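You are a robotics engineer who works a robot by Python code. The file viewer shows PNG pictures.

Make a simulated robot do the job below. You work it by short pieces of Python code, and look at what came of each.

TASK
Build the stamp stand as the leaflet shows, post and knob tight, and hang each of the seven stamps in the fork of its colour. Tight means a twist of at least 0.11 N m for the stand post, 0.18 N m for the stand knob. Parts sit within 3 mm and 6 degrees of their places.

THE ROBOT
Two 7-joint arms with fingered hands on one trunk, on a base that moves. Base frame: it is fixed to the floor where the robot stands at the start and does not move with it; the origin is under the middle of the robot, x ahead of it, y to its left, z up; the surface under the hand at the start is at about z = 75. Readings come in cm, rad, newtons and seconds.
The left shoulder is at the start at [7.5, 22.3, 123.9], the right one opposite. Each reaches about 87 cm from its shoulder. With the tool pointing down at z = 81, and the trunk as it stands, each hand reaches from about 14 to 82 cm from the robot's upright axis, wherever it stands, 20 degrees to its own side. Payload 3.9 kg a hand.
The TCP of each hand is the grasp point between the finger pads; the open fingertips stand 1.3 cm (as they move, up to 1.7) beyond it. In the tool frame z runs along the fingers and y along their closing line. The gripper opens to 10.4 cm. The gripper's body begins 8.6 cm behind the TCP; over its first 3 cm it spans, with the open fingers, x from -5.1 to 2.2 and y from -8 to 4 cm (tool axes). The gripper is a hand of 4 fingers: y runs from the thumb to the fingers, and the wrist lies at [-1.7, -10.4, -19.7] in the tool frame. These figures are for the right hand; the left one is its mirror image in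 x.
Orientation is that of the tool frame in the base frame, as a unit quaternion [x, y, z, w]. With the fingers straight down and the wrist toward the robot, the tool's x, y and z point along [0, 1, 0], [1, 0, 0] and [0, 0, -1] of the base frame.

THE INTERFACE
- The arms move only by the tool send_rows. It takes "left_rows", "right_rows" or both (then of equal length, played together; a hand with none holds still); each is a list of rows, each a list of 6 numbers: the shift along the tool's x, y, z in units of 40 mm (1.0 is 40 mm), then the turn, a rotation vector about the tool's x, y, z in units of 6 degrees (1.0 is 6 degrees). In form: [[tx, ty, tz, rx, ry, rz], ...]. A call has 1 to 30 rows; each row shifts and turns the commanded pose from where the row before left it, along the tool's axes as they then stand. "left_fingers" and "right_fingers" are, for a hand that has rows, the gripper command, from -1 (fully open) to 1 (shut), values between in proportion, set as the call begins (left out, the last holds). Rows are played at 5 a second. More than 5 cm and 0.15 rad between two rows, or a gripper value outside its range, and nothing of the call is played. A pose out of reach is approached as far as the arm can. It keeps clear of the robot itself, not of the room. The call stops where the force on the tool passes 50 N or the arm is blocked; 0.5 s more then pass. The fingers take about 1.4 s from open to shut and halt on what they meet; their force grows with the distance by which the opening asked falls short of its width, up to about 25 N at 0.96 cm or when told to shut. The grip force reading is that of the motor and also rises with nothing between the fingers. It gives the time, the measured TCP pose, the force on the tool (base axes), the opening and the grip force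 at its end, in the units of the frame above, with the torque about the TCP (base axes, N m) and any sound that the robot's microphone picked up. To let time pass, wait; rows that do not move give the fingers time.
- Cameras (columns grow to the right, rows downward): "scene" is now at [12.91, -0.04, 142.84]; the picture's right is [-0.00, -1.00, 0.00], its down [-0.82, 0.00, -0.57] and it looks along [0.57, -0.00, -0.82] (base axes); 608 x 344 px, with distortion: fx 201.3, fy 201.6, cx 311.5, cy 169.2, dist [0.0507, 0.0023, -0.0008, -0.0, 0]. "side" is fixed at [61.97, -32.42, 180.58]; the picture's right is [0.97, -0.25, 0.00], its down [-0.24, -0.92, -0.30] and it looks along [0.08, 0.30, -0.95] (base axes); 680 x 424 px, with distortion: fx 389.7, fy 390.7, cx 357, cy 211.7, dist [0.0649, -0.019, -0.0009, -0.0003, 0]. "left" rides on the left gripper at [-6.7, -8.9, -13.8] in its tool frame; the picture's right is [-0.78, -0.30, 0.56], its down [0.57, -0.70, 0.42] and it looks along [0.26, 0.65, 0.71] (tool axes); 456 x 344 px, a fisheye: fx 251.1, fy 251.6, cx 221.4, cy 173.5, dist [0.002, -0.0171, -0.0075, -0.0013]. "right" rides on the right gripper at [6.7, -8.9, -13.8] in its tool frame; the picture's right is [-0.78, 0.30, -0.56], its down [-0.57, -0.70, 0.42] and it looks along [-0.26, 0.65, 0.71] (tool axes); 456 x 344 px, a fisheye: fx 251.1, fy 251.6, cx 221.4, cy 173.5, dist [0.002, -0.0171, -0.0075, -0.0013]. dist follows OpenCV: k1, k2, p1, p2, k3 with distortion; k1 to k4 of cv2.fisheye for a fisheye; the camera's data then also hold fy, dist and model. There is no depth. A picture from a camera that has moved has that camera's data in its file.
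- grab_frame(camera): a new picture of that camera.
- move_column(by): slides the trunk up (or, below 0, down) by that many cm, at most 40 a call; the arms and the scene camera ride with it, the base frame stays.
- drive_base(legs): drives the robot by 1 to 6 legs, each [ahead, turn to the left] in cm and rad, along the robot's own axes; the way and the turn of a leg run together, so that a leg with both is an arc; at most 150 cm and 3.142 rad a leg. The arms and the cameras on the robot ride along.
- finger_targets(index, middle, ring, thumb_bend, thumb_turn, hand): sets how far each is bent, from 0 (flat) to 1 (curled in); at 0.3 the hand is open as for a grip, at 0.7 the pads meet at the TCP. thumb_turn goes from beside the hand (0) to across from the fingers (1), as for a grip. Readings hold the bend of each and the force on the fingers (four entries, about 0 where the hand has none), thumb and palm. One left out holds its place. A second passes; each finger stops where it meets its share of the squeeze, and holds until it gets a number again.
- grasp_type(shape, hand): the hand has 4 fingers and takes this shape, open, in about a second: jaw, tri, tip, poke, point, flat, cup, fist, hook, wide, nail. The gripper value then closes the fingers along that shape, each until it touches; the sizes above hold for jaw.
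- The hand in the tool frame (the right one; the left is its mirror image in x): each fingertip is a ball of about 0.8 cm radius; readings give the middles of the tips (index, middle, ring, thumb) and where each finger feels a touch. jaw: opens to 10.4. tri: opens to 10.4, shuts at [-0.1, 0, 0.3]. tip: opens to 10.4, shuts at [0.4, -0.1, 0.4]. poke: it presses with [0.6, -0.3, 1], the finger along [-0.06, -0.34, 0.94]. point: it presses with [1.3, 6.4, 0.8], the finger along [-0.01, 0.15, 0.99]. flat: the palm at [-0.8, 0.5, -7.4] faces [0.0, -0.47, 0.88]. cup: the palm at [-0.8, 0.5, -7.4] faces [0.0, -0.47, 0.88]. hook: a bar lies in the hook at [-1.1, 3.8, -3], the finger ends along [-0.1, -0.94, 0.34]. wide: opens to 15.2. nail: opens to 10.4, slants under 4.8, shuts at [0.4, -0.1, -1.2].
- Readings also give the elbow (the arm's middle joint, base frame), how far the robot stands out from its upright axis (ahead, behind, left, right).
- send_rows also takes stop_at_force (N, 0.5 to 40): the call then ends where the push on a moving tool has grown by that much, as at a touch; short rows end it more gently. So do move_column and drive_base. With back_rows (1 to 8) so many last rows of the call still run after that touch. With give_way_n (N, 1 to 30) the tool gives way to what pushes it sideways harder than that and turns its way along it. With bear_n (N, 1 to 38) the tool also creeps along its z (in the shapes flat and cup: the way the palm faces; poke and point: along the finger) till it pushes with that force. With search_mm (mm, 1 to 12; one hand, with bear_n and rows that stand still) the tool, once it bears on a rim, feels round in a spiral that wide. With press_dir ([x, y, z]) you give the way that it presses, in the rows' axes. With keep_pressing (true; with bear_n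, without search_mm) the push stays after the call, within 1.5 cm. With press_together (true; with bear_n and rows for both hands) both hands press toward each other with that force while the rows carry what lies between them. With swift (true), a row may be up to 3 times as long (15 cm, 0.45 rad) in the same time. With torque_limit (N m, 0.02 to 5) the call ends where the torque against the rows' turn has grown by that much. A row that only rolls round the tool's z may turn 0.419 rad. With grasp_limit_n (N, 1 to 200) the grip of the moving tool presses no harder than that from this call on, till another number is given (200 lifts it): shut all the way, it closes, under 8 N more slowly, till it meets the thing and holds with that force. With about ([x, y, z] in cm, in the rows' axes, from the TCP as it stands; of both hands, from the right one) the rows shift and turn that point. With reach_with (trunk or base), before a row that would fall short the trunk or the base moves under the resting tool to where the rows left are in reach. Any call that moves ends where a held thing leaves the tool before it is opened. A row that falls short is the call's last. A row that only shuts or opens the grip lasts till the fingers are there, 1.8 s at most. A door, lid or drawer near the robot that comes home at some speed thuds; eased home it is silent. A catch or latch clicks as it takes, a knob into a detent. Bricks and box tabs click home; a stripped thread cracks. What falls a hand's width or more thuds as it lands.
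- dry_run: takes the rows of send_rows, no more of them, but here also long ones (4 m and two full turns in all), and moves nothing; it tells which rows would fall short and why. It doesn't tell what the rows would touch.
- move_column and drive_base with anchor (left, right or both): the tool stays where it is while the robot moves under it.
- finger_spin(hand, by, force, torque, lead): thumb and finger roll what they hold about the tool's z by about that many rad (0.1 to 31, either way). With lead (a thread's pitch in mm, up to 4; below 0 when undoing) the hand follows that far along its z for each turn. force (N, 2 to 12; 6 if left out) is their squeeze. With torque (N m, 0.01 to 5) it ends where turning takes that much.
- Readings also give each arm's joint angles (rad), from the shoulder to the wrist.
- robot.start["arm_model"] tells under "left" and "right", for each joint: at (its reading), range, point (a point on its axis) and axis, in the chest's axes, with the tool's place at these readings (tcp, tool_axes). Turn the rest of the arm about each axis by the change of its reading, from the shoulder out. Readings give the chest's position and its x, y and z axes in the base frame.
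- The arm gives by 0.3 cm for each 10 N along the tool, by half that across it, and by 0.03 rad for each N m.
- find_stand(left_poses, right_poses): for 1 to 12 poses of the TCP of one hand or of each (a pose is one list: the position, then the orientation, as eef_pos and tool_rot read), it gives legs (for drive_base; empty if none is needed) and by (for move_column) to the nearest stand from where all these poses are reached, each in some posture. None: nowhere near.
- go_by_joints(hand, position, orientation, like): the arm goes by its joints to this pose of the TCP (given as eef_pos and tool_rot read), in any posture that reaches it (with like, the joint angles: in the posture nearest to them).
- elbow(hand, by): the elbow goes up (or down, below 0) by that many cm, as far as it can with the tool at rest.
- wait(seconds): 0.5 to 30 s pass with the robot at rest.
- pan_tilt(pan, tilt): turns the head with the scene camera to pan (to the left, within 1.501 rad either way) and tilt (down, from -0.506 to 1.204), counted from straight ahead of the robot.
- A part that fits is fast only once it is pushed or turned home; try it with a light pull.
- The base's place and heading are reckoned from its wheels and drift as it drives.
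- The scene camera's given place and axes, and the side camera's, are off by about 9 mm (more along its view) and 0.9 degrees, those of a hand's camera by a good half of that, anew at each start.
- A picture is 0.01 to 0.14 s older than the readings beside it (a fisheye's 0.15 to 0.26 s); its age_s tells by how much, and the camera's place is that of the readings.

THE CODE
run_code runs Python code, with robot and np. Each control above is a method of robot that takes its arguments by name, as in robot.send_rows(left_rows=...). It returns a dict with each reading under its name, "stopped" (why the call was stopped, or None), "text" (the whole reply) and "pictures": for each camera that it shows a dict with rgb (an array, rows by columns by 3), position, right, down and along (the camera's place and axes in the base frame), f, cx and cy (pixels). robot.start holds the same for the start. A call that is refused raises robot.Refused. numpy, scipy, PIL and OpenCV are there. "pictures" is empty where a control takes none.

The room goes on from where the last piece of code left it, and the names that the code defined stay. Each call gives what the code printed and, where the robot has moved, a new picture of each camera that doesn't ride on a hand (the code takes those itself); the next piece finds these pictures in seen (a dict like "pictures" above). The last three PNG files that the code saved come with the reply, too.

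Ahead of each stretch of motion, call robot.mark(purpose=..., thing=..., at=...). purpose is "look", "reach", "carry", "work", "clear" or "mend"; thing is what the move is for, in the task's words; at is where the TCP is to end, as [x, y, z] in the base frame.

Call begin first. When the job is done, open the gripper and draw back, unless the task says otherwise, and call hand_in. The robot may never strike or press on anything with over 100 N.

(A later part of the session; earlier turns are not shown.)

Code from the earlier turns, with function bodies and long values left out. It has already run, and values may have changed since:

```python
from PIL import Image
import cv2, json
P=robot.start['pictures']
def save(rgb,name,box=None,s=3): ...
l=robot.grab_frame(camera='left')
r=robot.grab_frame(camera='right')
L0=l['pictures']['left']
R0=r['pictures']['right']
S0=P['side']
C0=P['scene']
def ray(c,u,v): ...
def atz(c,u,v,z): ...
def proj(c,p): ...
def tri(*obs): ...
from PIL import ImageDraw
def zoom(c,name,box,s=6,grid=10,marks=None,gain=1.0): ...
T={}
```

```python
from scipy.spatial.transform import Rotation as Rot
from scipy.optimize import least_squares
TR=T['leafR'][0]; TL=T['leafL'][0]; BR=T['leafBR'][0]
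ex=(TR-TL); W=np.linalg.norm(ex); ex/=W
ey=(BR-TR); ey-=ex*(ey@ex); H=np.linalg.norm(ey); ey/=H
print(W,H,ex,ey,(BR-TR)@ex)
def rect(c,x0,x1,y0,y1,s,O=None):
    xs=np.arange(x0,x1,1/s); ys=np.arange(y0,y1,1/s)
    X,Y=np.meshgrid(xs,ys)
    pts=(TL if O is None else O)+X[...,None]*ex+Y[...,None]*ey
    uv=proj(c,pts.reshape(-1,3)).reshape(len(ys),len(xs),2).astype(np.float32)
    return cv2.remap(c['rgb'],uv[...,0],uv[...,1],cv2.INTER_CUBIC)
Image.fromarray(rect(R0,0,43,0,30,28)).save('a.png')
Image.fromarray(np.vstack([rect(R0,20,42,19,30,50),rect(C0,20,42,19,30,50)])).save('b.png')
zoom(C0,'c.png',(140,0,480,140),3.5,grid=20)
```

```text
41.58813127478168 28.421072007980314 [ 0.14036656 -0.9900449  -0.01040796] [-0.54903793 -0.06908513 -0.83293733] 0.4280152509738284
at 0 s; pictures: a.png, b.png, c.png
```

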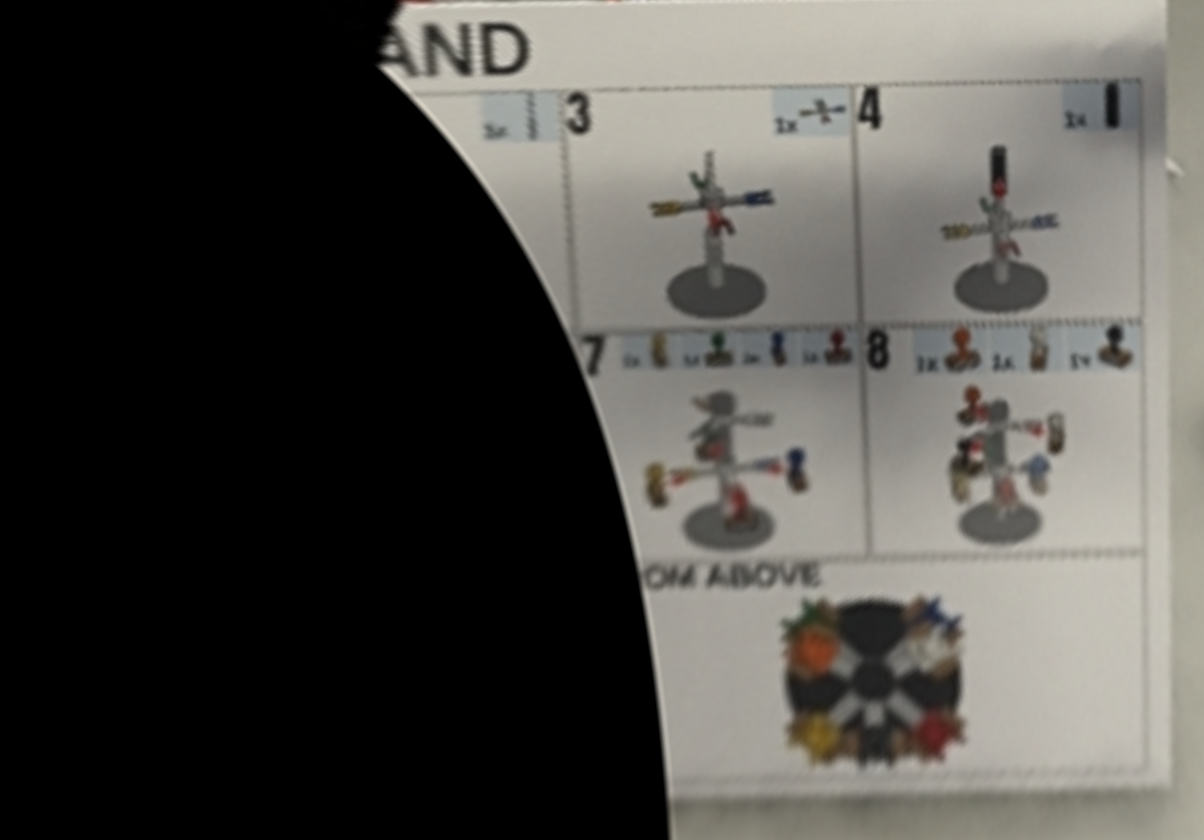

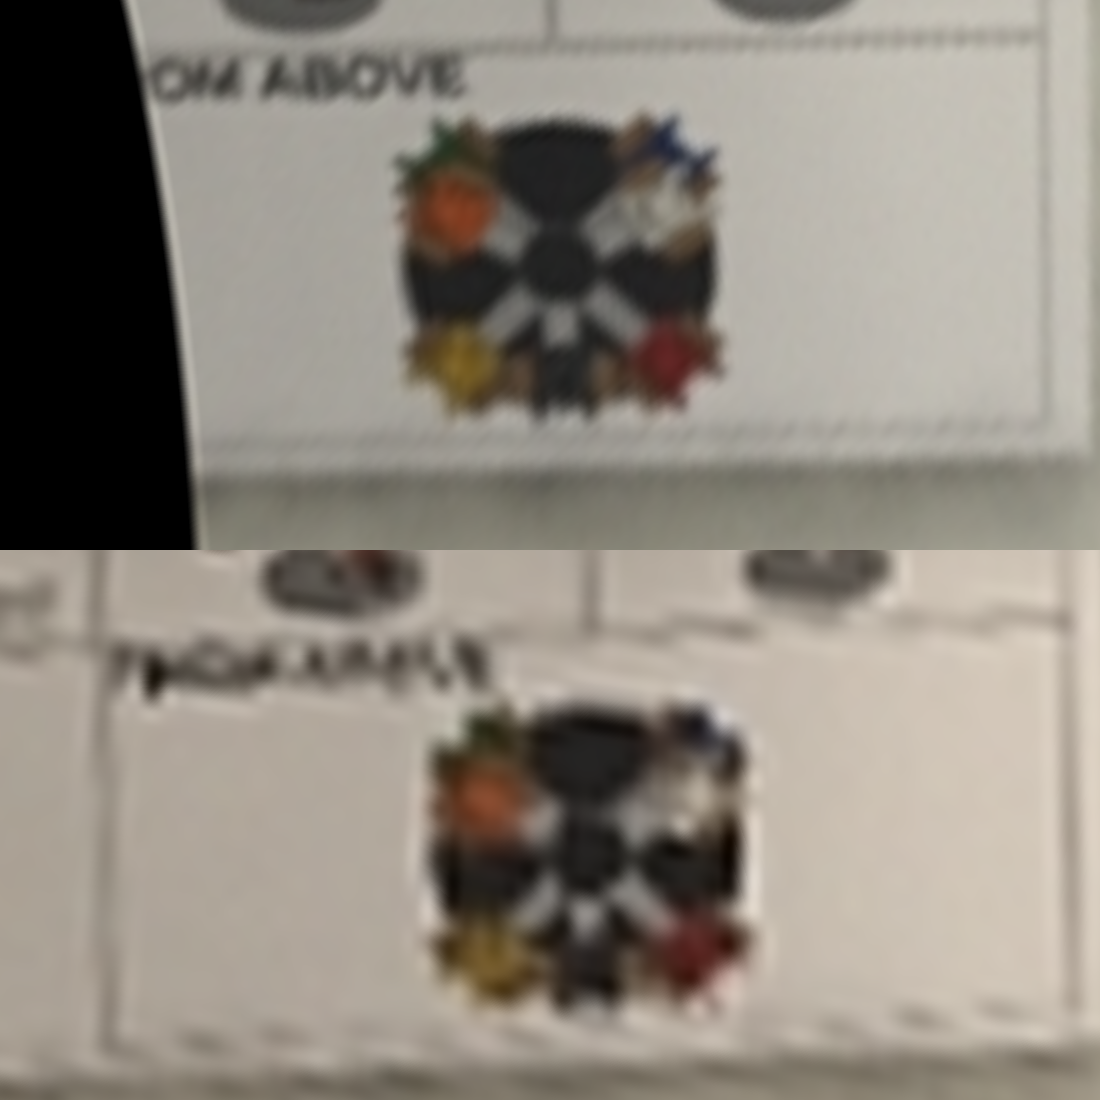

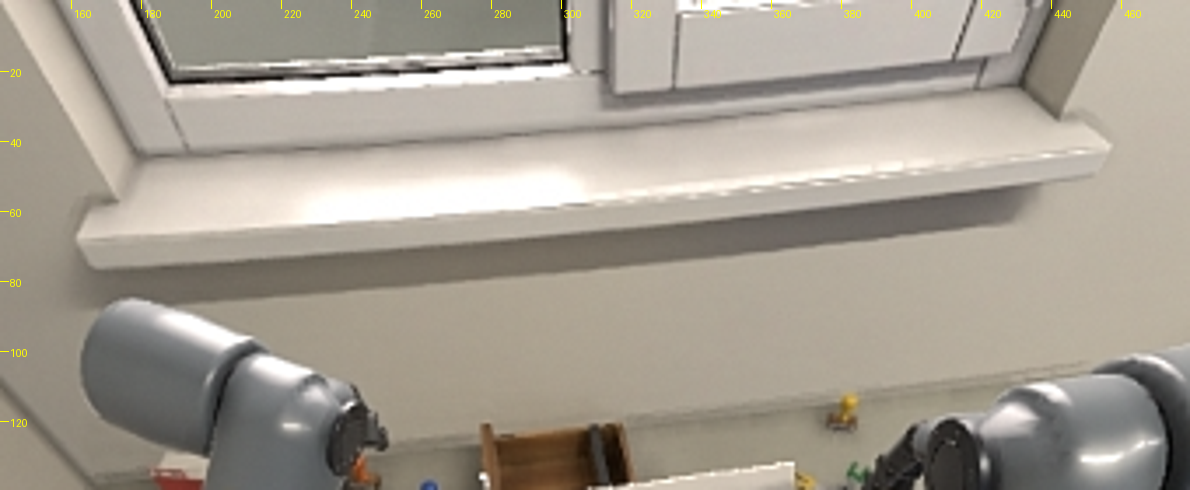

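```python
print('sill',tri((C0,456.5,41),(S0,553,405)), tri((C0,456.5,41),(R0,382,111)))
print('wall foot',[atz(S0,u,v,75).round(1) for u,v in [(334,22),(428,222),(490,343),(530,420)]])
print('front edge',[atz(S0,u,v,75).round(1) for u,v in [(184,116),(238,280),(282,424)]],[atz(C0,u,v,75).round(1) for u,v in [(121,269),(300,240),(500,204)]])
print('base estop',tri((C0,291,305),(S0,214,254)))
print('green box',tri((C0,182.5,176.5),(S0,256,66)),tri((C0,143,181.5),(S0,244,34)),tri((C0,139.5,190.5),(S0,232,38)))
print('blue box',tri((C0,188,157.5),(S0,285.5,60)),tri((C0,188.5,150),(S0,297,54.5)))
print('red box',tri((C0,182.5,134.5),(S0,319,35)))
print('drawer',tri((L0,261,103),(S0,381,140)),tri((L0,314.5,148),(S0,331,159)),tri((L0,386,86),(S0,356,219)))
print('drawer floor',atz(L0,320,175,75),atz(L0,388.5,106,75))
print('stand foot',[atz(S0,u,v,75).round(1) for u,v in [(275,141),(329,270)]])
zoom(S0,'a.png',(0,0,340,424),3,grid=20)
zoom(S0,'b.png',(340,0,680,424),3,grid=20)
zoom(C0,'c.png',(420,30,608,260),5,grid=20)
```

```text
sill (array([ 90.75102627, -50.61954268, 107.80168493]), [0.15, 0.15]) (array([ 84.08210316, -46.23454558, 110.80353352]), [0.18, 0.18])
wall foot [array([79.6, 65.8, 75. ]), array([89. , -7.6, 75. ]), array([ 94.4, -42. ,  75. ]), array([ 97.3, -60.3,  75. ])]
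front edge [array([27.2, 42.9, 75. ]), array([ 34.8, -10.3,  75. ]), array([ 39.8, -46.6,  75. ])] [array([24.3, 55.8, 75. ]), array([31.4,  3.6, 75. ]), array([ 44.4, -66.5,  75. ])]
base estop (array([15.72682498, 10.17679684, 31.2360921 ]), [1.11, 1.11])
green box (array([52.20851838, 46.63329506, 82.77421552]), [1.75, 1.75]) (array([50.82904933, 59.76924948, 81.60412584]), [1.6, 1.6]) (array([47.12906665, 58.97356751, 81.86413956]), [1.57, 1.57])
blue box (array([60.99072647, 47.68001765, 82.05533105]), [1.37, 1.37]) (array([64.70454439, 48.74824128, 82.02882633]), [1.38, 1.38])
red box (array([72.61954202, 53.56462306, 82.38301902]), [1.41, 1.41])
drawer (array([80.69144167, 14.68017499, 84.16899341]), [1.12, 1.12]) (array([66.04056305, 12.54790954, 85.09352645]), [0.84, 0.84]) (array([68.93666944, -3.81298718, 81.66683007]), [0.25, 0.25])
drawer floor [67.22529229 12.93809348 75.        ] [69.76212712 -4.91899147 75.        ]
stand foot [array([52.2, 28. , 75. ]), array([ 58.9, -13.8,  75. ])]
at 0 s; pictures: a.png, b.png, c.png
```

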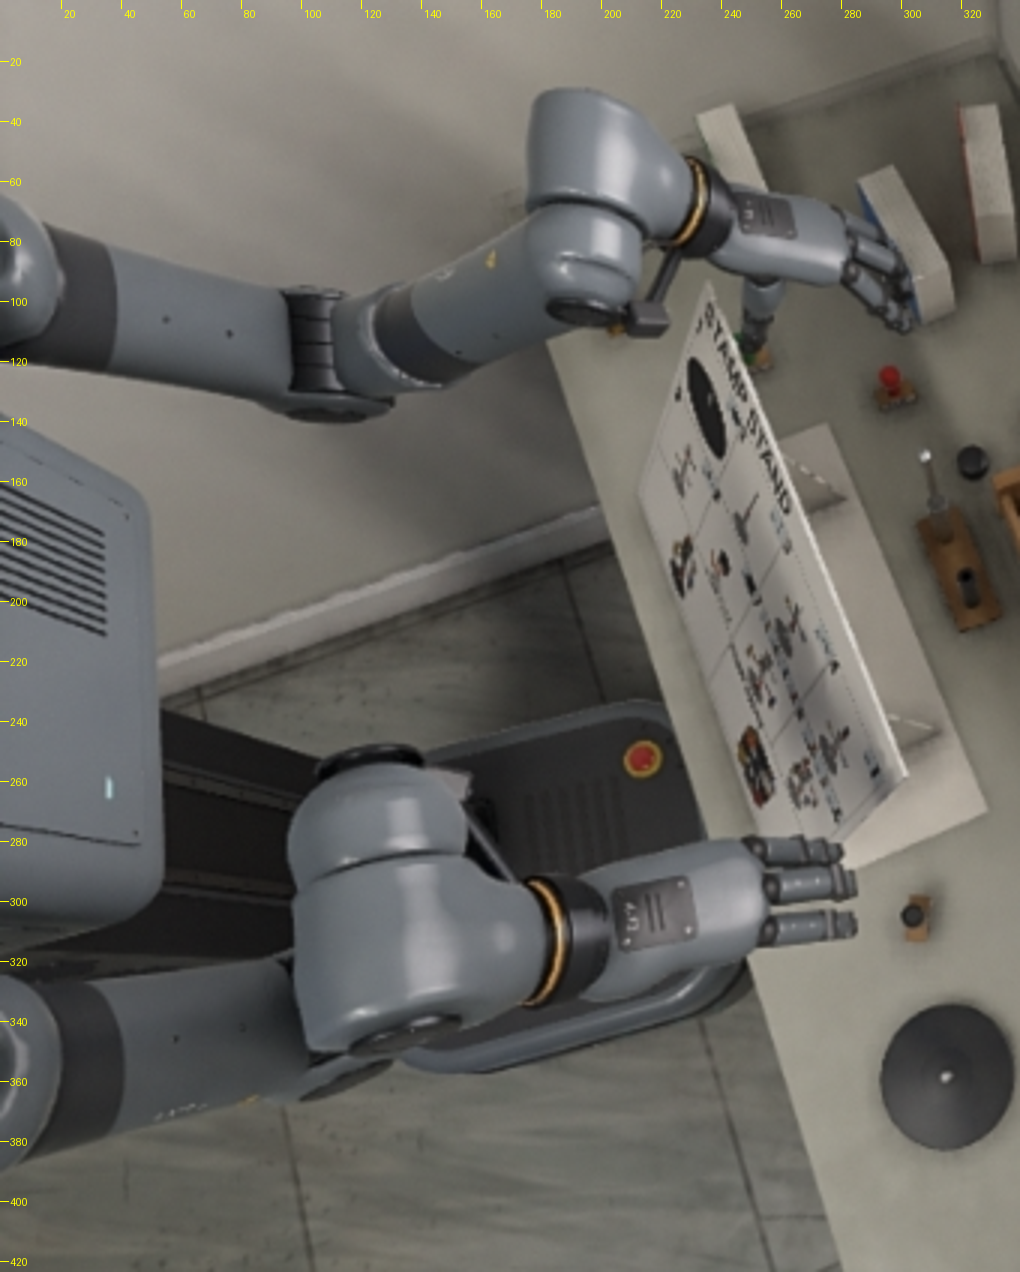

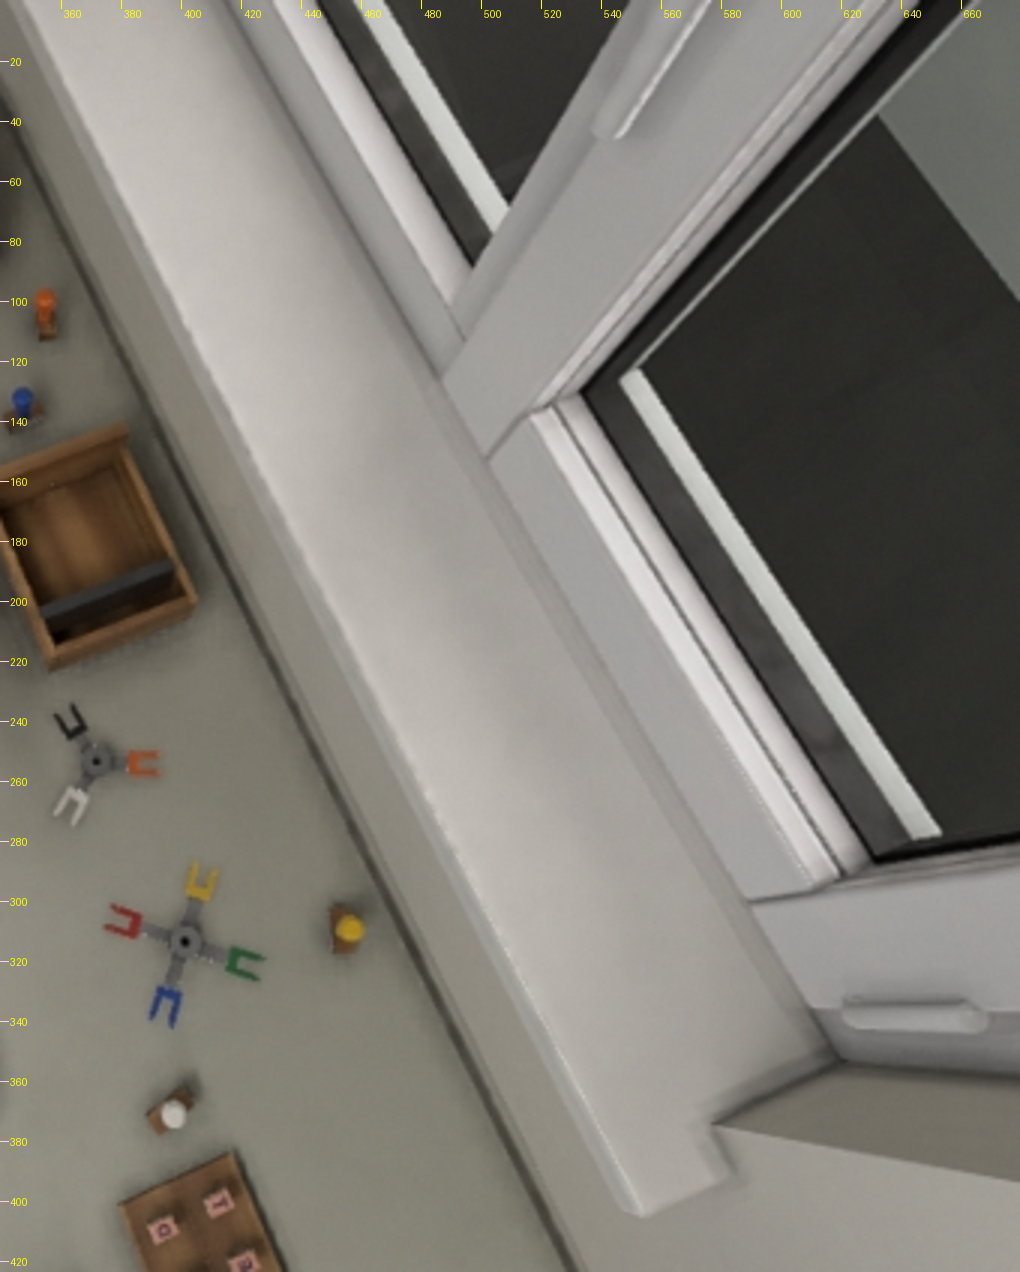

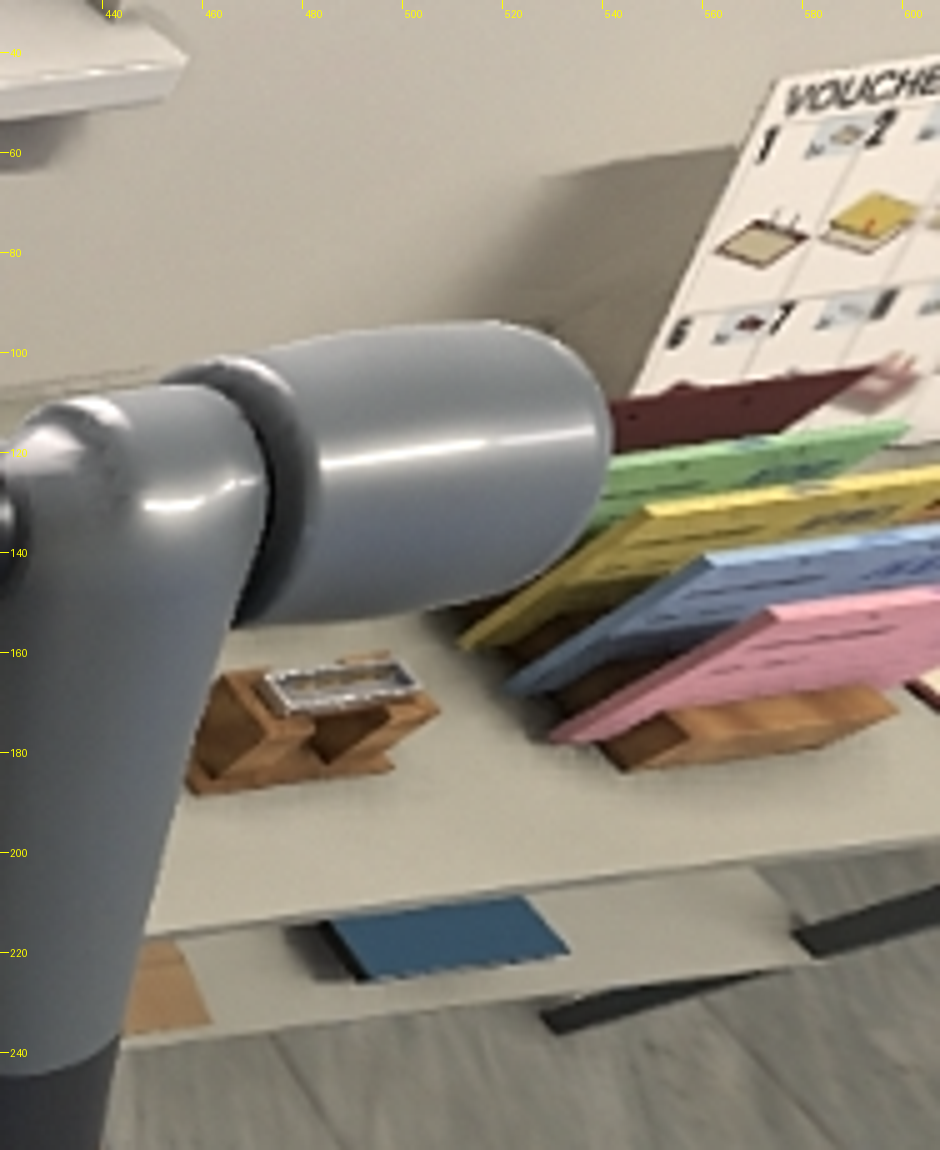

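```python
AM=robot.start['arm_model']
def rodr(a,t):
    K=np.array([[0,-a[2],a[1]],[a[2],0,-a[0]],[-a[1],a[0],0]])
    return np.eye(3)+np.sin(t)*K+(1-np.cos(t))*K@K
ARM={}
for h in AM:
    m=AM[h]; ax=np.array(m['axis'],float); ax/=np.linalg.norm(ax,axis=1)[:,None]
    ARM[h]=dict(at=np.array(m['at']),rng=np.array(m['range']),pt=np.array(m['point'],float),ax=ax,tcp=np.array(m['tcp'],float),R=Rot.from_matrix(np.array(m['tool_axes'],float).T).as_matrix())
    a=ARM[h]
    # end of forearm: point on joint-5 axis nearest to joint-6 axis
    p5,a5,p6,a6=a['pt'][4],ax[4],a['pt'][5],ax[5]
    t=np.linalg.lstsq(np.stack([a5,-a6],1),p6-p5,rcond=None)[0]
    a['fend']=p5+a5*t[0]
    print(h,a['fend'].round(1),t.round(1),np.linalg.norm(a['fend']-a['pt'][3]).round(1),np.linalg.norm(a['pt'][3]-a['pt'][1]).round(1), (a['R'].T@(a['pt'][5]-a['tcp'])).round(1),(a['R'].T@(a['pt'][6]-a['tcp'])).round(1))
def chest(st): # x,y,heading,z
    return rodr(np.array([0,0,1.]),st[2]),np.array([st[0],st[1],st[3]],float)
def fk(h,q,st):
    a=ARM[h]; R,t=chest(st); P_=[];A_=[];fr=[]
    for i in range(7):
        p=R@a['pt'][i]+t; ax=R@a['ax'][i]; P_.append(p);A_.append(ax)
        Ri=rodr(ax,q[i]-a['at'][i]); R=Ri@R; t=Ri@(t-p)+p; fr.append((R,t))
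    fe=fr[4][0]@a['fend']+fr[4][1]
    return R@a['tcp']+t,R@a['R'],np.array(P_),np.array(A_),fe
def jac(p,P_,A_):
    return np.vstack([np.cross(A_,p-P_).T,A_.T*20])
st0=(0.02,0.03,0,123.74)
for h in ARM:
    p,R,P_,A_,fe=fk(h,robot.start[h+'_joint angles'],st0); print(p.round(2),P_[3].round(1))
print('base front',[atz(C0,u,v,31).round(1) for u,v in [(275,303),(281,290),(295,286),(315,286),(338,287),(350,292),(356,305)]])
print('base side cam',[atz(S0,u,v,31).round(1) for u,v in [(145,250),(205,234),(218,234),(247,315),(235,330),(160,350)]])
for z in (15,20,25): print('shelf',z,[atz(C0,u,v,z).round(1) for u,v in [(220,277),(300,263),(380,250),(444,239),(570,224)]])
try:
    d=robot.dry_run(left_rows=[[0,0,-3,0,0,0],[-13,-1,0,0,0,-8]]); print(d)
except Exception as e: print(e)
zoom(C0,'a.png',(180,200,440,330),4.5,grid=20,gain=1.3)
```

```text
left [43.8 17.7 -7.3] [-23.2   6.2] 34.2 29.1 [  1.7 -10.4 -19.7] [  1.7  -7.1 -15.3]
right [ 32.4 -16.8  -0.1] [23.2 -6.2] 34.2 29.1 [ -1.7 -10.4 -19.7] [ -1.7  -7.1 -15.3]
[55.96 21.78 98.  ] [17.7 28.8 97.4]
[ 43.32 -21.2  104.33] [ 13.4 -20.4  95.4]
base front [array([15.9, 16.6, 31. ]), array([20.9, 14.3, 31. ]), array([22.4,  7.8, 31. ]), array([22.3, -1.8, 31. ]), array([ 21.9, -12.7,  31. ]), array([ 20. , -18.1,  31. ]), array([ 15.1, -20.2,  31. ])]
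base side cam [array([-8.7, 19.4, 31. ]), array([14., 20., 31.]), array([18.8, 18.7, 31. ]), array([ 24.7, -14.5,  31. ]), array([ 19.7, -18.6,  31. ]), array([ -6.7, -18.4,  31. ])]
shelf 15 [array([28.7, 50.6, 15. ]), array([35. ,  6.5, 15. ]), array([ 42.1, -41.1,  15. ]), array([ 48.9, -80.9,  15. ]), array([  59.6, -157.5,   15. ])]
shelf 20 [array([28. , 48.6, 20. ]), array([34.1,  6.3, 20. ]), array([ 40.9, -39.5,  20. ]), array([ 47.5, -77.8,  20. ]), array([  57.7, -151.3,   20. ])]
shelf 25 [array([27.4, 46.6, 25. ]), array([33.3,  6. , 25. ]), array([ 39.8, -37.9,  25. ]), array([ 46.1, -74.6,  25. ]), array([  55.9, -145.2,   25. ])]
{'stopped': None, 'text': 'left hand would fall short: row 2 (row 2: the arm would meet the other arm; short by 19.3 cm and 0.297 rad; no clear posture reaches the last pose from here; it does with the tool turned by [-0.524, -0.035, 0.0] rad about the base axes; with reach_with the robot looks for a place from which the rows are in reach)\nleft fingertips at the last pose, as now bent (base frame): [[56.8, -26.6, 109.7], [55.1, -25.0, 109.6], [53.4, -23.4, 110.0], [47.9, -34.7, 109.9]]', 'left hand would fall short': 'row 2 (row 2: the arm would meet the other arm; short by 19.3 cm and 0.297 rad; no clear posture reaches the last pose from here; it does with the tool turned by [-0.524, -0.035, 0.0] rad about the base axes; with reach_with the robot looks for a place from which the rows are in reach)', 'left fingertips at the last pose, as now bent (base frame)': [[56.8, -26.6, 109.7], [55.1, -25.0, 109.6], [53.4, -23.4, 110.0], [47.9, -34.7, 109.9]], 'pictures': {}}
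at 0 s; pictures: scene, side, a.png
```

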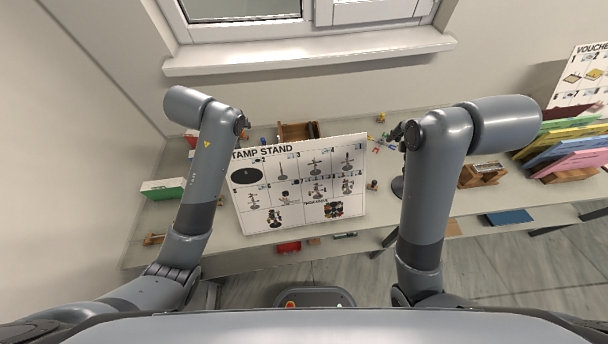

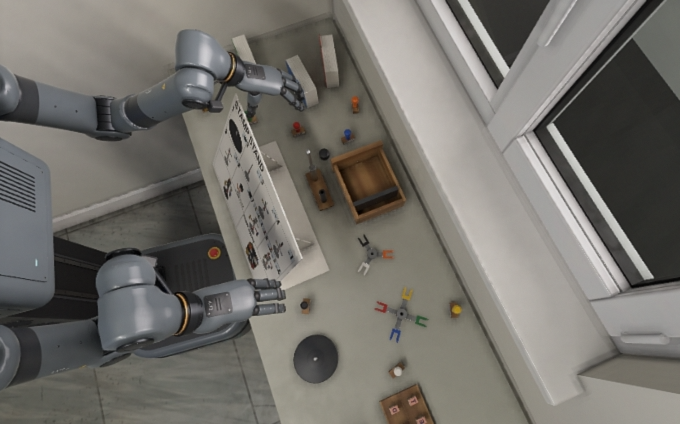

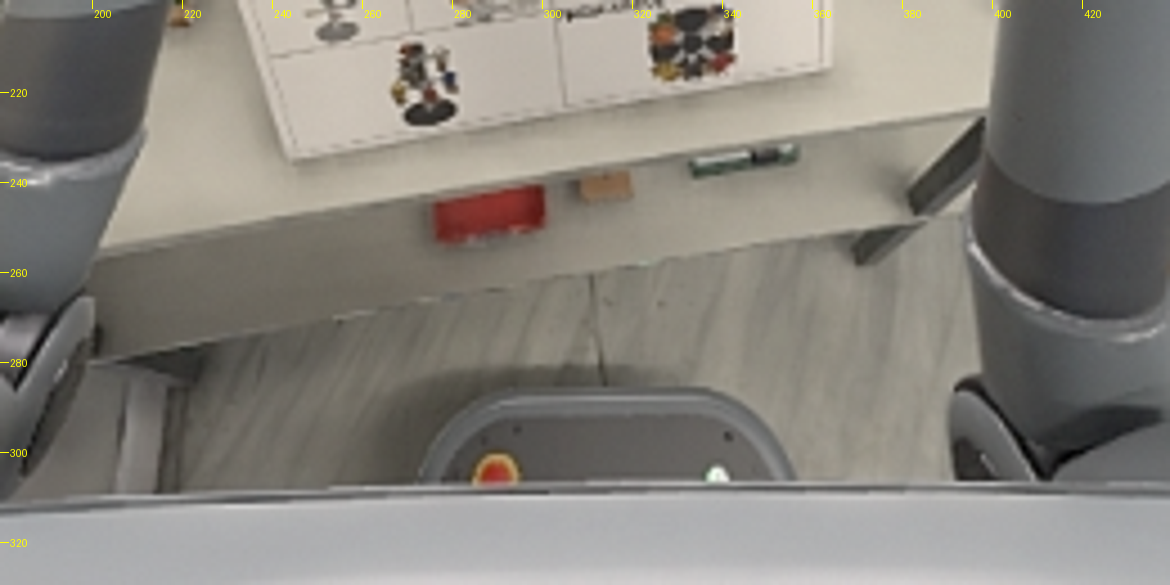

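```python
Z=np.array([0,0,1.])
def toolR(h,psi,beta=0,gam=0):
    # psi: heading of tool y (deg); beta: lean toward ring-finger side; gam: fingers pitched forward
    p=np.radians(psi); y=np.array([np.cos(p),np.sin(p),0]); z=-Z; x=np.cross(y,z)
    R=np.stack([x,y,z],1)
    s=1 if h=='right' else -1
    R=R@rodr(np.array([0,1.,0]),s*np.radians(beta))@rodr(np.array([1.,0,0]),-np.radians(gam))
    return R
print(toolR('right',0,30).round(2), toolR('right',0,0,20).round(2))
def rotvec(R): return Rot.from_matrix(R).as_rotvec()
def ik(h,p,R,q0,st,fix=None,it=40,lim=0.03):
    q=np.array(q0,float); rg=ARM[h]['rng']
    for i in range(it):
        pp,RR,P_,A_,fe=fk(h,q,st)
        e=np.r_[p-pp,20*rotvec(R@RR.T)]
        n=np.linalg.norm(e)
        if n<0.02: return q,n
        J=jac(pp,P_,A_)
        if fix is not None: J[:,fix]=0
        if n>10: e*=10/n
        dq=J.T@np.linalg.solve(J@J.T+1.0*np.eye(6),e)
        q=np.clip(q+dq,rg[:,0]+lim,rg[:,1]-lim)
    return q,n
TA=np.radians(8.8); RT=rodr(Z,TA)
def mkbox(c,hs,yaw=8.8,R=None): return (np.array(c,float),np.array(hs,float),rodr(Z,np.radians(yaw)) if R is None else R)
nrm=np.cross(ex,ey)
OB={'leaflet':mkbox((TL+TR)/2+ey*16,(21.2,16.2,0.4),R=np.stack([ex,ey,nrm],1)),
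 'strut':mkbox((48,5.5,79),(5,13,4)),
 'drawer':mkbox((75.2,5.3,78.5),(7.8,9.2,3.8)),
 'gbox':mkbox((49.5,53,79),(2.3,7.5,4.5)),'bbox':mkbox((64,43.5,79),(2.3,7.5,4.5),12),'rbox':mkbox((75,48,79),(2.3,7.5,4.5),-8),
 'wall':mkbox((87.8+10,0,100),(10,200,100)),'sill':mkbox((87.8,0,106.3),(5.2,52,1.8)),
 'table':mkbox((60,-20,73),(27.5,90,2)),
 'tray':mkbox((68,-54,77),(6,8,2.5)),'cradle':mkbox((54,-60,80),(4,7,6)),'cards':mkbox((64,-90,85),(13,14,12)),
 'lwall':mkbox((40,71,100),(100,10,100))}
def dbox(pts,b):
    c,hs,R=b; q=np.abs((pts-c)@R)-hs
    return np.linalg.norm(np.maximum(q,0),axis=1)+np.minimum(q.max(1),0)
HS=np.array([[6.7,-8.9,-13.8,2.4],[3.5,-8.5,-14.5,1.5],[-1.7,-5.5,-13.2,4.3],[-1.5,-2.5,-10.3,3.6],[-1.3,0.5,-9,3.3],[-3,3.3,-6.5,2],[0.6,3.3,-6.5,2],[0.3,-4.5,-7.5,2.2],[0,-3.7,-4,1.5],[-3.3,3,-3,1.5],[1,3.5,-3,1.3]])
def spheres(h,q,st):
    p,R,P_,A_,fe=fk(h,q,st); S=[];N=[]
    for t in np.linspace(0.3,1,5): S.append(np.r_[P_[1]*(1-t)+P_[3]*t,5.0]);N.append('upper')
    a5=A_[4]*np.sign(A_[4]@(fe-P_[4]))
    for t in np.linspace(0,33,10): S.append(np.r_[fe-a5*t,4.6 if (t>22 or t<3) else 4.0]);N.append('fore')
    S.append(np.r_[P_[5],6.0]);N.append('wrist'); S.append(np.r_[P_[6],4.8]);N.append('wrist')
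    hs=HS.copy()
    if h=='left': hs[:,0]*=-1
    for s in hs: S.append(np.r_[p+R@s[:3],s[3]]);N.append('hand')
    return np.array(S),N
def clear(h,q,st,obs=None,trunk=True,skip=()):
    S,N=spheres(h,q,st); best=(99,'','')
    o=dict(OB if obs is None else obs)
    for k,b in o.items():
        if k in skip: continue
        d=dbox(S[:,:3],b)-S[:,3]; i=d.argmin()
        if d[i]<best[0]: best=(round(float(d[i]),1),k,N[i])
    if trunk:
        Rc,tc=chest(st); b=(tc+Rc@np.array([1,0,-10.]),np.array([10,12,16.]),Rc)
        d=(dbox(S[:,:3],b)-S[:,3])[2:]+2; i=d.argmin()
        if d[i]<best[0]: best=(round(float(d[i]),1),'trunk',N[i+2])
    return best
def margin(h,q):
    rg=ARM[h]['rng']; m=np.minimum(q-rg[:,0],rg[:,1]-q); return round(float(m.min()),2),int(m.argmin())+1
def sols(h,p,R,st,q3s=np.arange(-1.6,1.7,0.25)):
    out=[]; p=np.array(p,float)
    for q3 in q3s:
        for q5,q6,q7 in ((0,-1,0),(1.3,-1,-1),(-1.3,-1,1)):
            q,n=ik(h,p,R,[0.6,0.5,q3,1.3,q5,q6,q7],st,fix=2,it=25)
            if n<0.05:
                out.append(q);break
    return out
def best(h,p,R,st,**k):
    o=[(min(clear(h,q,st,**k)[0],6)+min(margin(h,q)[0],0.35)*10,q) for q in sols(h,p,R,st)]
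    if not o: return None
    s,q=max(o,key=lambda t:t[0]); return q
def rep(name,h,p,R,st):
    q=best(h,p,R,st)
    if q is None: print(' ',name,'NONE')
    else: print(' ',name,q.round(2),clear(h,q,st),margin(h,q),'elb',fk(h,q,st)[2][3].round(0))
    return q
import time
t=time.time()
for st in [(6,0,0,134),(4,-1,np.radians(-15),134)]:
    print(st)
    rep('post','left',(61,11.6,90),toolR('left',-20),st)
    rep('sleeve','left',(61.8,5.1,83),toolR('left',-80),st)
    rep('knob','left',(65,18,76.8),toolR('left',-80),st)
    rep('standtop','left',(50.6,-34.6,90),toolR('left',-40),st)
    rep('standlow','left',(46.6,-30.6,87),toolR('left',45,35),st)
    rep('standlow2','left',(50.6,-29,87),toolR('left',0,35),st)
    rep('s4','right',(74,-30,76.8),toolR('right',15,25),st)
    rep('s3','right',(71,-13,76.8),toolR('right',45,0),st)
    rep('yellow','right',(87.4,-32.6,80),toolR('right',-90,35),st)
    rep('hold','right',(50.6,-39,76.5),toolR('right',30,35),st)
print(time.time()-t)
```

```text
[[ 0.    1.    0.  ]
 [ 0.87  0.    0.5 ]
 [ 0.5   0.   -0.87]] [[ 0.    0.94  0.34]
 [ 1.    0.    0.  ]
 [ 0.    0.34 -0.94]]
(6, 0, 0, 134)
  post [ 0.92  1.   -1.6   1.83  0.3  -0.69  1.36] (-1.0, 'leaflet', 'hand') (0.69, 4) elb [ 34.  42. 126.]
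  sleeve [ 1.07  0.65 -1.6   1.3   1.93 -0.49 -0.9 ] (2.7, 'leaflet', 'hand') (0.93, 5) elb [ 40.  33. 124.]
  knob [ 0.92  0.49 -1.35  0.62  2.23 -0.84 -1.6 ] (-0.0, 'drawer', 'hand') (0.58, 4) elb [ 38.  29. 119.]
  standtop NONE
  standlow NONE
  standlow2 [ 0.76 -0.04 -1.6   1.12 -0.15 -0.78  2.29] (1.7, 'leaflet', 'hand') (0.36, 2) elb [ 32.  16. 113.]
  s4 NONE
  s3 [ 0.99  0.42 -1.6   0.72  2.02 -0.32 -0.67] (1.0, 'leaflet', 'fore') (0.69, 4) elb [ 39. -27. 120.]
  yellow NONE
  hold [ 0.49  0.82 -0.85  0.54  2.4  -1.14 -1.22] (-1.7, 'cradle', 'wrist') (0.46, 5) elb [ 28. -41. 117.]
(4, -1, np.float64(-0.2617993877991494), 134)
  post [ 0.79  1.35 -1.6   1.93  0.14 -0.59  1.61] (-1.0, 'leaflet', 'hand') (0.58, 4) elb [ 36.  40. 130.]
  sleeve [ 0.98  1.01 -1.6   1.49  2.03 -0.37 -0.93] (2.7, 'leaflet', 'hand') (0.84, 5) elb [ 42.  32. 127.]
  knob [ 0.77  0.89 -1.35  0.89  2.41 -0.72 -1.63] (-0.0, 'drawer', 'hand') (0.45, 5) elb [ 40.  31. 121.]
  standtop [ 1.09  0.08 -1.6   1.19  0.46 -0.92  1.36] (10.6, 'leaflet', 'wrist') (0.48, 2) elb [ 40.   7. 120.]
  standlow [ 0.75 -0.19 -1.6   0.99 -0.01 -1.57  2.94] (5.3, 'leaflet', 'hand') (0.06, 7) elb [ 31.   4. 113.]
  standlow2 [ 0.79  0.31 -1.6   1.38 -0.15 -0.89  2.48] (1.7, 'leaflet', 'hand') (0.52, 7) elb [ 39.  16. 114.]
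  s4 NONE
  s3 NONE
  yellow NONE
  hold NONE
14.94749903678894
at 0 s; pictures: none, as the robot has not moved
```

```python
def brodr(a,t):
    K=np.zeros((len(a),3,3));K[:,0,1]=-a[:,2];K[:,0,2]=a[:,1];K[:,1,0]=a[:,2];K[:,1,2]=-a[:,0];K[:,2,0]=-a[:,1];K[:,2,1]=a[:,0]
    return np.eye(3)+np.sin(t)[:,None,None]*K+(1-np.cos(t))[:,None,None]*(K@K)
def bfk(h,Q,st):
    a=ARM[h]; n=len(Q); R0_,t0=chest(st); R=np.tile(R0_,(n,1,1)); t=np.tile(t0,(n,1)); P_=[];A_=[]
    for i in range(7):
        p=R@a['pt'][i]+t; ax=R@a['ax'][i]; P_.append(p);A_.append(ax)
        Ri=brodr(ax,Q[:,i]-a['at'][i]); R=Ri@R; t=np.einsum('nij,nj->ni',Ri,t-p)+p
        if i==4: fe=R@a['fend']+t
    return R@a['tcp']+t,R@a['R'],np.stack(P_,1),np.stack(A_,1),fe
rng=np.random.default_rng(0)
def bik(h,p,R,st,n=150,it=35):
    rg=ARM[h]['rng']; lo=np.array([-0.3,-0.3,-2.0,0.4,-2.6,-1.9,-2.8]); hi=np.array([1.6,1.6,1.0,2.4,2.6,1.9,2.8])
    Q=lo+(hi-lo)*rng.random((n,7)); p=np.array(p,float)
    for i in range(it):
        pp,RR,P_,A_,fe=bfk(h,Q,st)
        e=np.c_[p-pp,20*Rot.from_matrix(R@RR.transpose(0,2,1)).as_rotvec()]
        nn=np.linalg.norm(e,axis=1); e*=np.minimum(1,15/np.maximum(nn,1e-9))[:,None]
        J=np.concatenate([np.cross(A_,pp[:,None]-P_),20*A_],2).transpose(0,2,1)
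        dq=np.einsum('nji,nj->ni',J,np.linalg.solve(J@J.transpose(0,2,1)+(4 if i<20 else 0.5)*np.eye(6),e[...,None])[...,0])
        Q=np.clip(Q+dq,rg[:,0]+.03,rg[:,1]-.03)
    return Q[nn<0.1]
def bsph(h,Q,st):
    p,R,P_,A_,fe=bfk(h,Q,st); S=[];rad=[]
    for t in np.linspace(0.3,1,5): S.append(P_[:,1]*(1-t)+P_[:,3]*t);rad.append(5.)
    a5=A_[:,4]*np.sign(np.sum(A_[:,4]*(fe-P_[:,4]),1))[:,None]
    for t in np.linspace(0,33,10): S.append(fe-a5*t);rad.append(4.6 if (t>22 or t<3) else 4.0)
    S+= [P_[:,5],P_[:,6]]; rad+=[6,4.8]
    hs=HS.copy()
    if h=='left': hs[:,0]*=-1
    for s in hs: S.append(p+R@s[:3]); rad.append(s[3])
    return np.stack(S,1),np.array(rad)
def bclear(h,Q,st,sl=slice(0,17),obs=None):
    S,rad=bsph(h,Q,st); S=S[:,sl];rad=rad[sl]; n=len(Q); D=np.full(n,99.)
    for k,b in (obs or OB).items(): D=np.minimum(D,(dbox(S.reshape(-1,3),b).reshape(n,-1)-rad).min(1))
    return D
def btrunk(h,Q,st):
    S,rad=bsph(h,Q,st);Rc,tc=chest(st); b=(tc+Rc@np.array([1,0,-10.]),np.array([10,12,16.]),Rc)
    return (dbox(S.reshape(-1,3),b).reshape(len(Q),-1)-rad)[:,2:].min(1)
def best(h,p,R,st,n=150,neg=True):
    Q=bik(h,p,R,st,n)
    if neg and len(Q): Q=Q[Q[:,5]<0]
    if not len(Q): return None
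    rg=ARM[h]['rng']; mm=np.minimum(Q-rg[:,0],rg[:,1]-Q); mm[:,3]=np.minimum(mm[:,3],Q[:,3]-0.35); m=mm.min(1)
    s=np.minimum(bclear(h,Q,st),6)+np.minimum(btrunk(h,Q,st),3)+10*np.minimum(m,0.35)-0.1*np.abs(Q[:,2])-0.1*np.abs(Q[:,4])
    return Q[s.argmax()]
def rep(name,h,p,R,st,n=150):
    q=best(h,p,R,st,n)
    if q is None: print(' ',name,'NONE')
    else: print(' ',name,q.round(2),'arm',bclear(h,q[None],st).round(1),'trunk',btrunk(h,q[None],st).round(1),clear(h,q,st,trunk=False),margin(h,q),'elb',fk(h,q,st)[2][3].round(0))
    return q
t=time.time()
for x,y,hd in [(7,0,-10),(5,0,-20)]:
  for z in (116,130):
    st=(x,y,np.radians(hd),z); print(x,y,hd,z)
    rep('post','left',(61,11.6,90),toolR('left',-60),st)
    rep('sleeve','left',(61.8,5.1,83),toolR('left',-80),st)
    rep('knob','left',(65,18,76.8),toolR('left',-100),st)
    rep('standtop','left',(50.6,-34.6,90),toolR('left',-40),st)
    rep('standlow','left',(48.6,-29.3,87),toolR('left',20,35),st)
    rep('s4','right',(74,-30,76.8),toolR('right',15,25),st)
    rep('s3','right',(71,-13,76.8),toolR('right',45,0),st)
    rep('yellow','right',(87.4,-32.6,80),toolR('right',-60,35),st)
    rep('hold','right',(50.6,-39,76.5),toolR('right',0,25),st)
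print(time.time()-t)
```

```text
7 0 -10 116
  post [ 0.4   1.34 -0.52  2.2   1.36 -0.93 -0.03] arm [2.9] trunk [23.] (-1.0, 'leaflet', 'hand') (0.31, 4) elb [ 32.  46. 110.]
  sleeve [ 1.65  1.2  -2.01  1.94  2.13 -0.35 -0.65] arm [2.] trunk [20.2] (2.0, 'leaflet', 'fore') (0.55, 3) elb [ 43.  36. 125.]
  knob [ 1.12  1.22 -1.5   1.48  2.33 -0.92 -1.49] arm [6.] trunk [21.5] (-0.7, 'drawer', 'hand') (0.53, 5) elb [ 41.  39. 115.]
  standtop [ 1.56  0.14 -1.55  1.53  0.85 -1.11  1.42] arm [7.3] trunk [12.1] (7.3, 'leaflet', 'fore') (0.54, 2) elb [ 46.   8. 115.]
  standlow [ 0.49 -0.11 -1.19  1.62 -0.4  -1.56  2.05] arm [3.9] trunk [2.8] (3.6, 'leaflet', 'hand') (0.29, 2) elb [30. 11. 91.]
  s4 [ 0.81  0.25  0.04  0.79  0.88 -1.17 -0.4 ] arm [7.3] trunk [12.8] (1.6, 'table', 'hand') (0.65, 2) elb [ 34. -31.  99.]
  s3 [ 1.04  0.61 -1.26  1.33  1.27 -0.68 -0.06] arm [2.1] trunk [16.6] (2.1, 'leaflet', 'fore') (1.01, 2) elb [ 35. -37. 106.]
  yellow [ 1.37  0.36 -2.27  0.62  1.1  -0.39  2.51] arm [10.3] trunk [14.6] (3.5, 'wall', 'hand') (0.29, 3) elb [ 39. -30. 110.]
  hold [ 0.08  0.01  0.44  1.88  0.64 -1.55 -0.33] arm [4.6] trunk [6.3] (1.3, 'table', 'hand') (0.41, 2) elb [ 15. -26.  87.]
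7 0 -10 130
  post [ 0.18  0.97 -0.54  1.98  1.05 -0.91 -0.23] arm [3.7] trunk [20.1] (-1.0, 'leaflet', 'hand') (0.53, 4) elb [ 29.  42. 113.]
  sleeve [ 1.4   0.91 -2.03  1.6   2.47 -0.22 -1.1 ] arm [4.4] trunk [19.3] (2.7, 'leaflet', 'hand') (0.39, 5) elb [ 47.  31. 130.]
  knob [ 0.85  0.87 -1.33  1.02  2.23 -0.94 -1.71] arm [6.3] trunk [18.9] (-0.7, 'drawer', 'hand') (0.63, 5) elb [ 42.  34. 119.]
  standtop [ 1.08 -0.05 -1.5   1.22  0.43 -1.05  1.25] arm [9.2] trunk [8.6] (9.2, 'leaflet', 'fore') (0.35, 2) elb [ 41.   8. 116.]
  standlow [ 0.77  0.04 -1.61  1.38 -0.12 -1.36  2.61] arm [7.1] trunk [7.2] (3.6, 'leaflet', 'hand') (0.39, 7) elb [ 37.  13. 109.]
  s4 NONE
  s3 [ 1.09  0.27 -1.6   0.71  1.9  -0.4  -0.59] arm [0.4] trunk [12.6] (0.4, 'leaflet', 'fore') (0.67, 2) elb [ 37. -28. 117.]
  yellow NONE
  hold [-0.05  0.43  0.    1.5   1.04 -0.94 -0.31] arm [4.6] trunk [13.2] (1.3, 'table', 'hand') (0.83, 2) elb [  9. -35. 104.]
5 0 -20 116
  post [-0.63  2.3   0.27  2.14  2.3  -0.24 -0.44] arm [4.2] trunk [20.1] (-1.0, 'leaflet', 'hand') (0.27, 2) elb [ 35.  36. 132.]
  sleeve [ 1.87  1.32 -2.34  1.93  2.6  -0.3  -1.05] arm [4.2] trunk [20.3] (2.7, 'leaflet', 'hand') (0.23, 3) elb [ 44.  32. 128.]
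  knob [ 1.07  1.43 -1.55  1.5   2.48 -0.89 -1.6 ] arm [6.5] trunk [22.6] (-0.7, 'drawer', 'hand') (0.38, 5) elb [ 42.  37. 118.]
  standtop [ 1.46  0.39 -1.52  1.67  0.8  -1.17  1.45] arm [6.1] trunk [14.6] (6.1, 'leaflet', 'fore') (0.79, 2) elb [ 48.   8. 115.]
  standlow [ 0.31 -0.09 -0.98  1.7  -0.56 -1.53  1.92] arm [6.1] trunk [2.2] (3.6, 'leaflet', 'hand') (0.32, 2) elb [27. 10. 89.]
  s4 NONE
  s3 [ 1.22  0.2  -1.29  0.84  1.53 -0.71 -0.39] arm [0.5] trunk [12.4] (0.5, 'leaflet', 'fore') (0.6, 2) elb [ 32. -30. 107.]
  yellow NONE
  hold [ 0.17  0.25  0.05  1.71  0.8  -1.34 -0.13] arm [4.6] trunk [9.9] (1.3, 'table', 'hand') (0.65, 2) elb [  9. -33.  89.]
5 0 -20 130
  post [-0.09  0.98 -0.24  2.01  1.07 -0.93 -0.29] arm [4.] trunk [20.7] (-1.0, 'leaflet', 'hand') (0.5, 4) elb [ 28.  41. 113.]
  sleeve [ 1.32  1.14 -2.01  1.65  2.54 -0.21 -1.19] arm [4.9] trunk [20.9] (2.7, 'leaflet', 'hand') (0.33, 5) elb [ 47.  30. 131.]
  knob [ 0.71  1.06 -1.24  1.07  2.31 -0.92 -1.75] arm [6.4] trunk [20.6] (-0.7, 'drawer', 'hand') (0.56, 5) elb [ 43.  33. 120.]
  standtop [ 0.64 -0.05 -0.99  1.29  0.02 -1.19  0.88] arm [9.7] trunk [5.4] (9.7, 'leaflet', 'fore') (0.35, 2) elb [ 34.   7. 107.]
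  standlow [ 0.64  0.2  -1.44  1.48 -0.22 -1.39  2.56] arm [6.3] trunk [8.8] (3.6, 'leaflet', 'hand') (0.45, 7) elb [ 37.  13. 107.]
  s4 NONE
  s3 NONE
  yellow NONE
  hold [ 0.22  0.17  0.07  1.27  0.82 -1.08 -0.45] arm [4.6] trunk [8.5] (1.3, 'table', 'hand') (0.57, 2) elb [ 11. -31. 103.]
4.932351589202881
at 0 s; pictures: none, as the robot has not moved
```

```python
def pose(h,p,*a): return [float(v) for v in p]+[float(v) for v in Rot.from_matrix(toolR(h,*a)).as_quat()]
Lp=[pose('left',(61,11.6,90),-100),pose('left',(61.8,5.1,83),-100),pose('left',(65,18,77),-140),pose('left',(50.6,-34.6,90),-40),pose('left',(50.6,-34.6,100),-40),pose('left',(48.6,-29.3,87),20,35),pose('left',(77.7,31,80),0,20)]
Rp=[pose('right',(74,-30,77),15,25),pose('right',(71,-13,77),45,0),pose('right',(50.6,-39,76.5),0,25)]
print(robot.find_stand(left_poses=Lp)['text'])
print(robot.find_stand(left_poses=Lp,right_poses=Rp)['text'])
print(robot.find_stand(left_poses=Lp[3:6],right_poses=Rp[2:])['text'])
print(robot.find_stand(right_poses=[pose('right',(87.4,-32.6,80),-60,35)])['text'])
st=(6,-0.5,np.radians(-11),128)
for psi in (-90,-100,-110,-125):
    rep('post%d'%psi,'left',(61,11.6,90),toolR('left',psi),st)
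for psi in (-20,-40,-60,-80,-100):
    rep('top%d'%psi,'left',(50.6,-34.6,89),toolR('left',psi),st)
```

```text
legs: [[15.0, 0.0], [0.0, -0.524]]
by: 0.0
legs: [[0.0, -0.785], [21.21, 0.0], [0.0, 0.524]]
by: -30.0
legs: [[0.0, -1.571], [15.0, 0.0], [0.0, 1.571]]
by: 0.0
legs: [[22.5, 0.0]]
by: 0.0
  post-90 [ 0.41  1.06 -0.6   1.81  1.59 -1.09 -0.9 ] arm [6.6] trunk [20.9] (2.1, 'leaflet', 'hand') (0.71, 4) elb [ 33.  41. 115.]
  post-100 [ 0.47  1.02 -0.61  1.73  1.66 -1.21 -1.09] arm [6.8] trunk [20.5] (3.8, 'leaflet', 'hand') (0.78, 4) elb [ 35.  40. 115.]
  post-110 [ 0.48  0.92 -0.55  1.65  1.64 -1.39 -1.25] arm [6.1] trunk [19.5] (5.7, 'leaflet', 'hand') (0.62, 6) elb [ 35.  38. 113.]
  post-125 [ 0.57  0.86 -0.58  1.55  1.65 -1.56 -1.47] arm [5.2] trunk [18.8] (5.2, 'sill', 'wrist') (0.45, 6) elb [ 37.  36. 113.]
  top-20 [ 1.35 -0.07 -1.72  1.22  0.68 -1.16  1.76] arm [12.1] trunk [9.6] (12.1, 'leaflet', 'fore') (0.33, 2) elb [ 42.   4. 120.]
  top-40 [ 0.96 -0.04 -1.35  1.24  0.34 -1.11  1.12] arm [7.6] trunk [8.] (7.6, 'leaflet', 'fore') (0.36, 2) elb [ 39.   8. 111.]
  top-60 [ 0.84 -0.04 -1.17  1.26  0.42 -1.    0.57] arm [7.4] trunk [7.1] (7.4, 'leaflet', 'wrist') (0.36, 2) elb [ 37.   9. 109.]
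  top-80 [ 0.87 -0.04 -1.1   1.22  0.72 -0.94  0.06] arm [5.2] trunk [7.6] (5.2, 'leaflet', 'wrist') (0.36, 2) elb [ 38.   9. 110.]
  top-100 [ 1.09  0.   -1.21  1.1   1.25 -0.87 -0.4 ] arm [4.9] trunk [9.6] (4.9, 'leaflet', 'wrist') (0.4, 2) elb [ 41.   8. 115.]
at 0 s; pictures: scene, side
```

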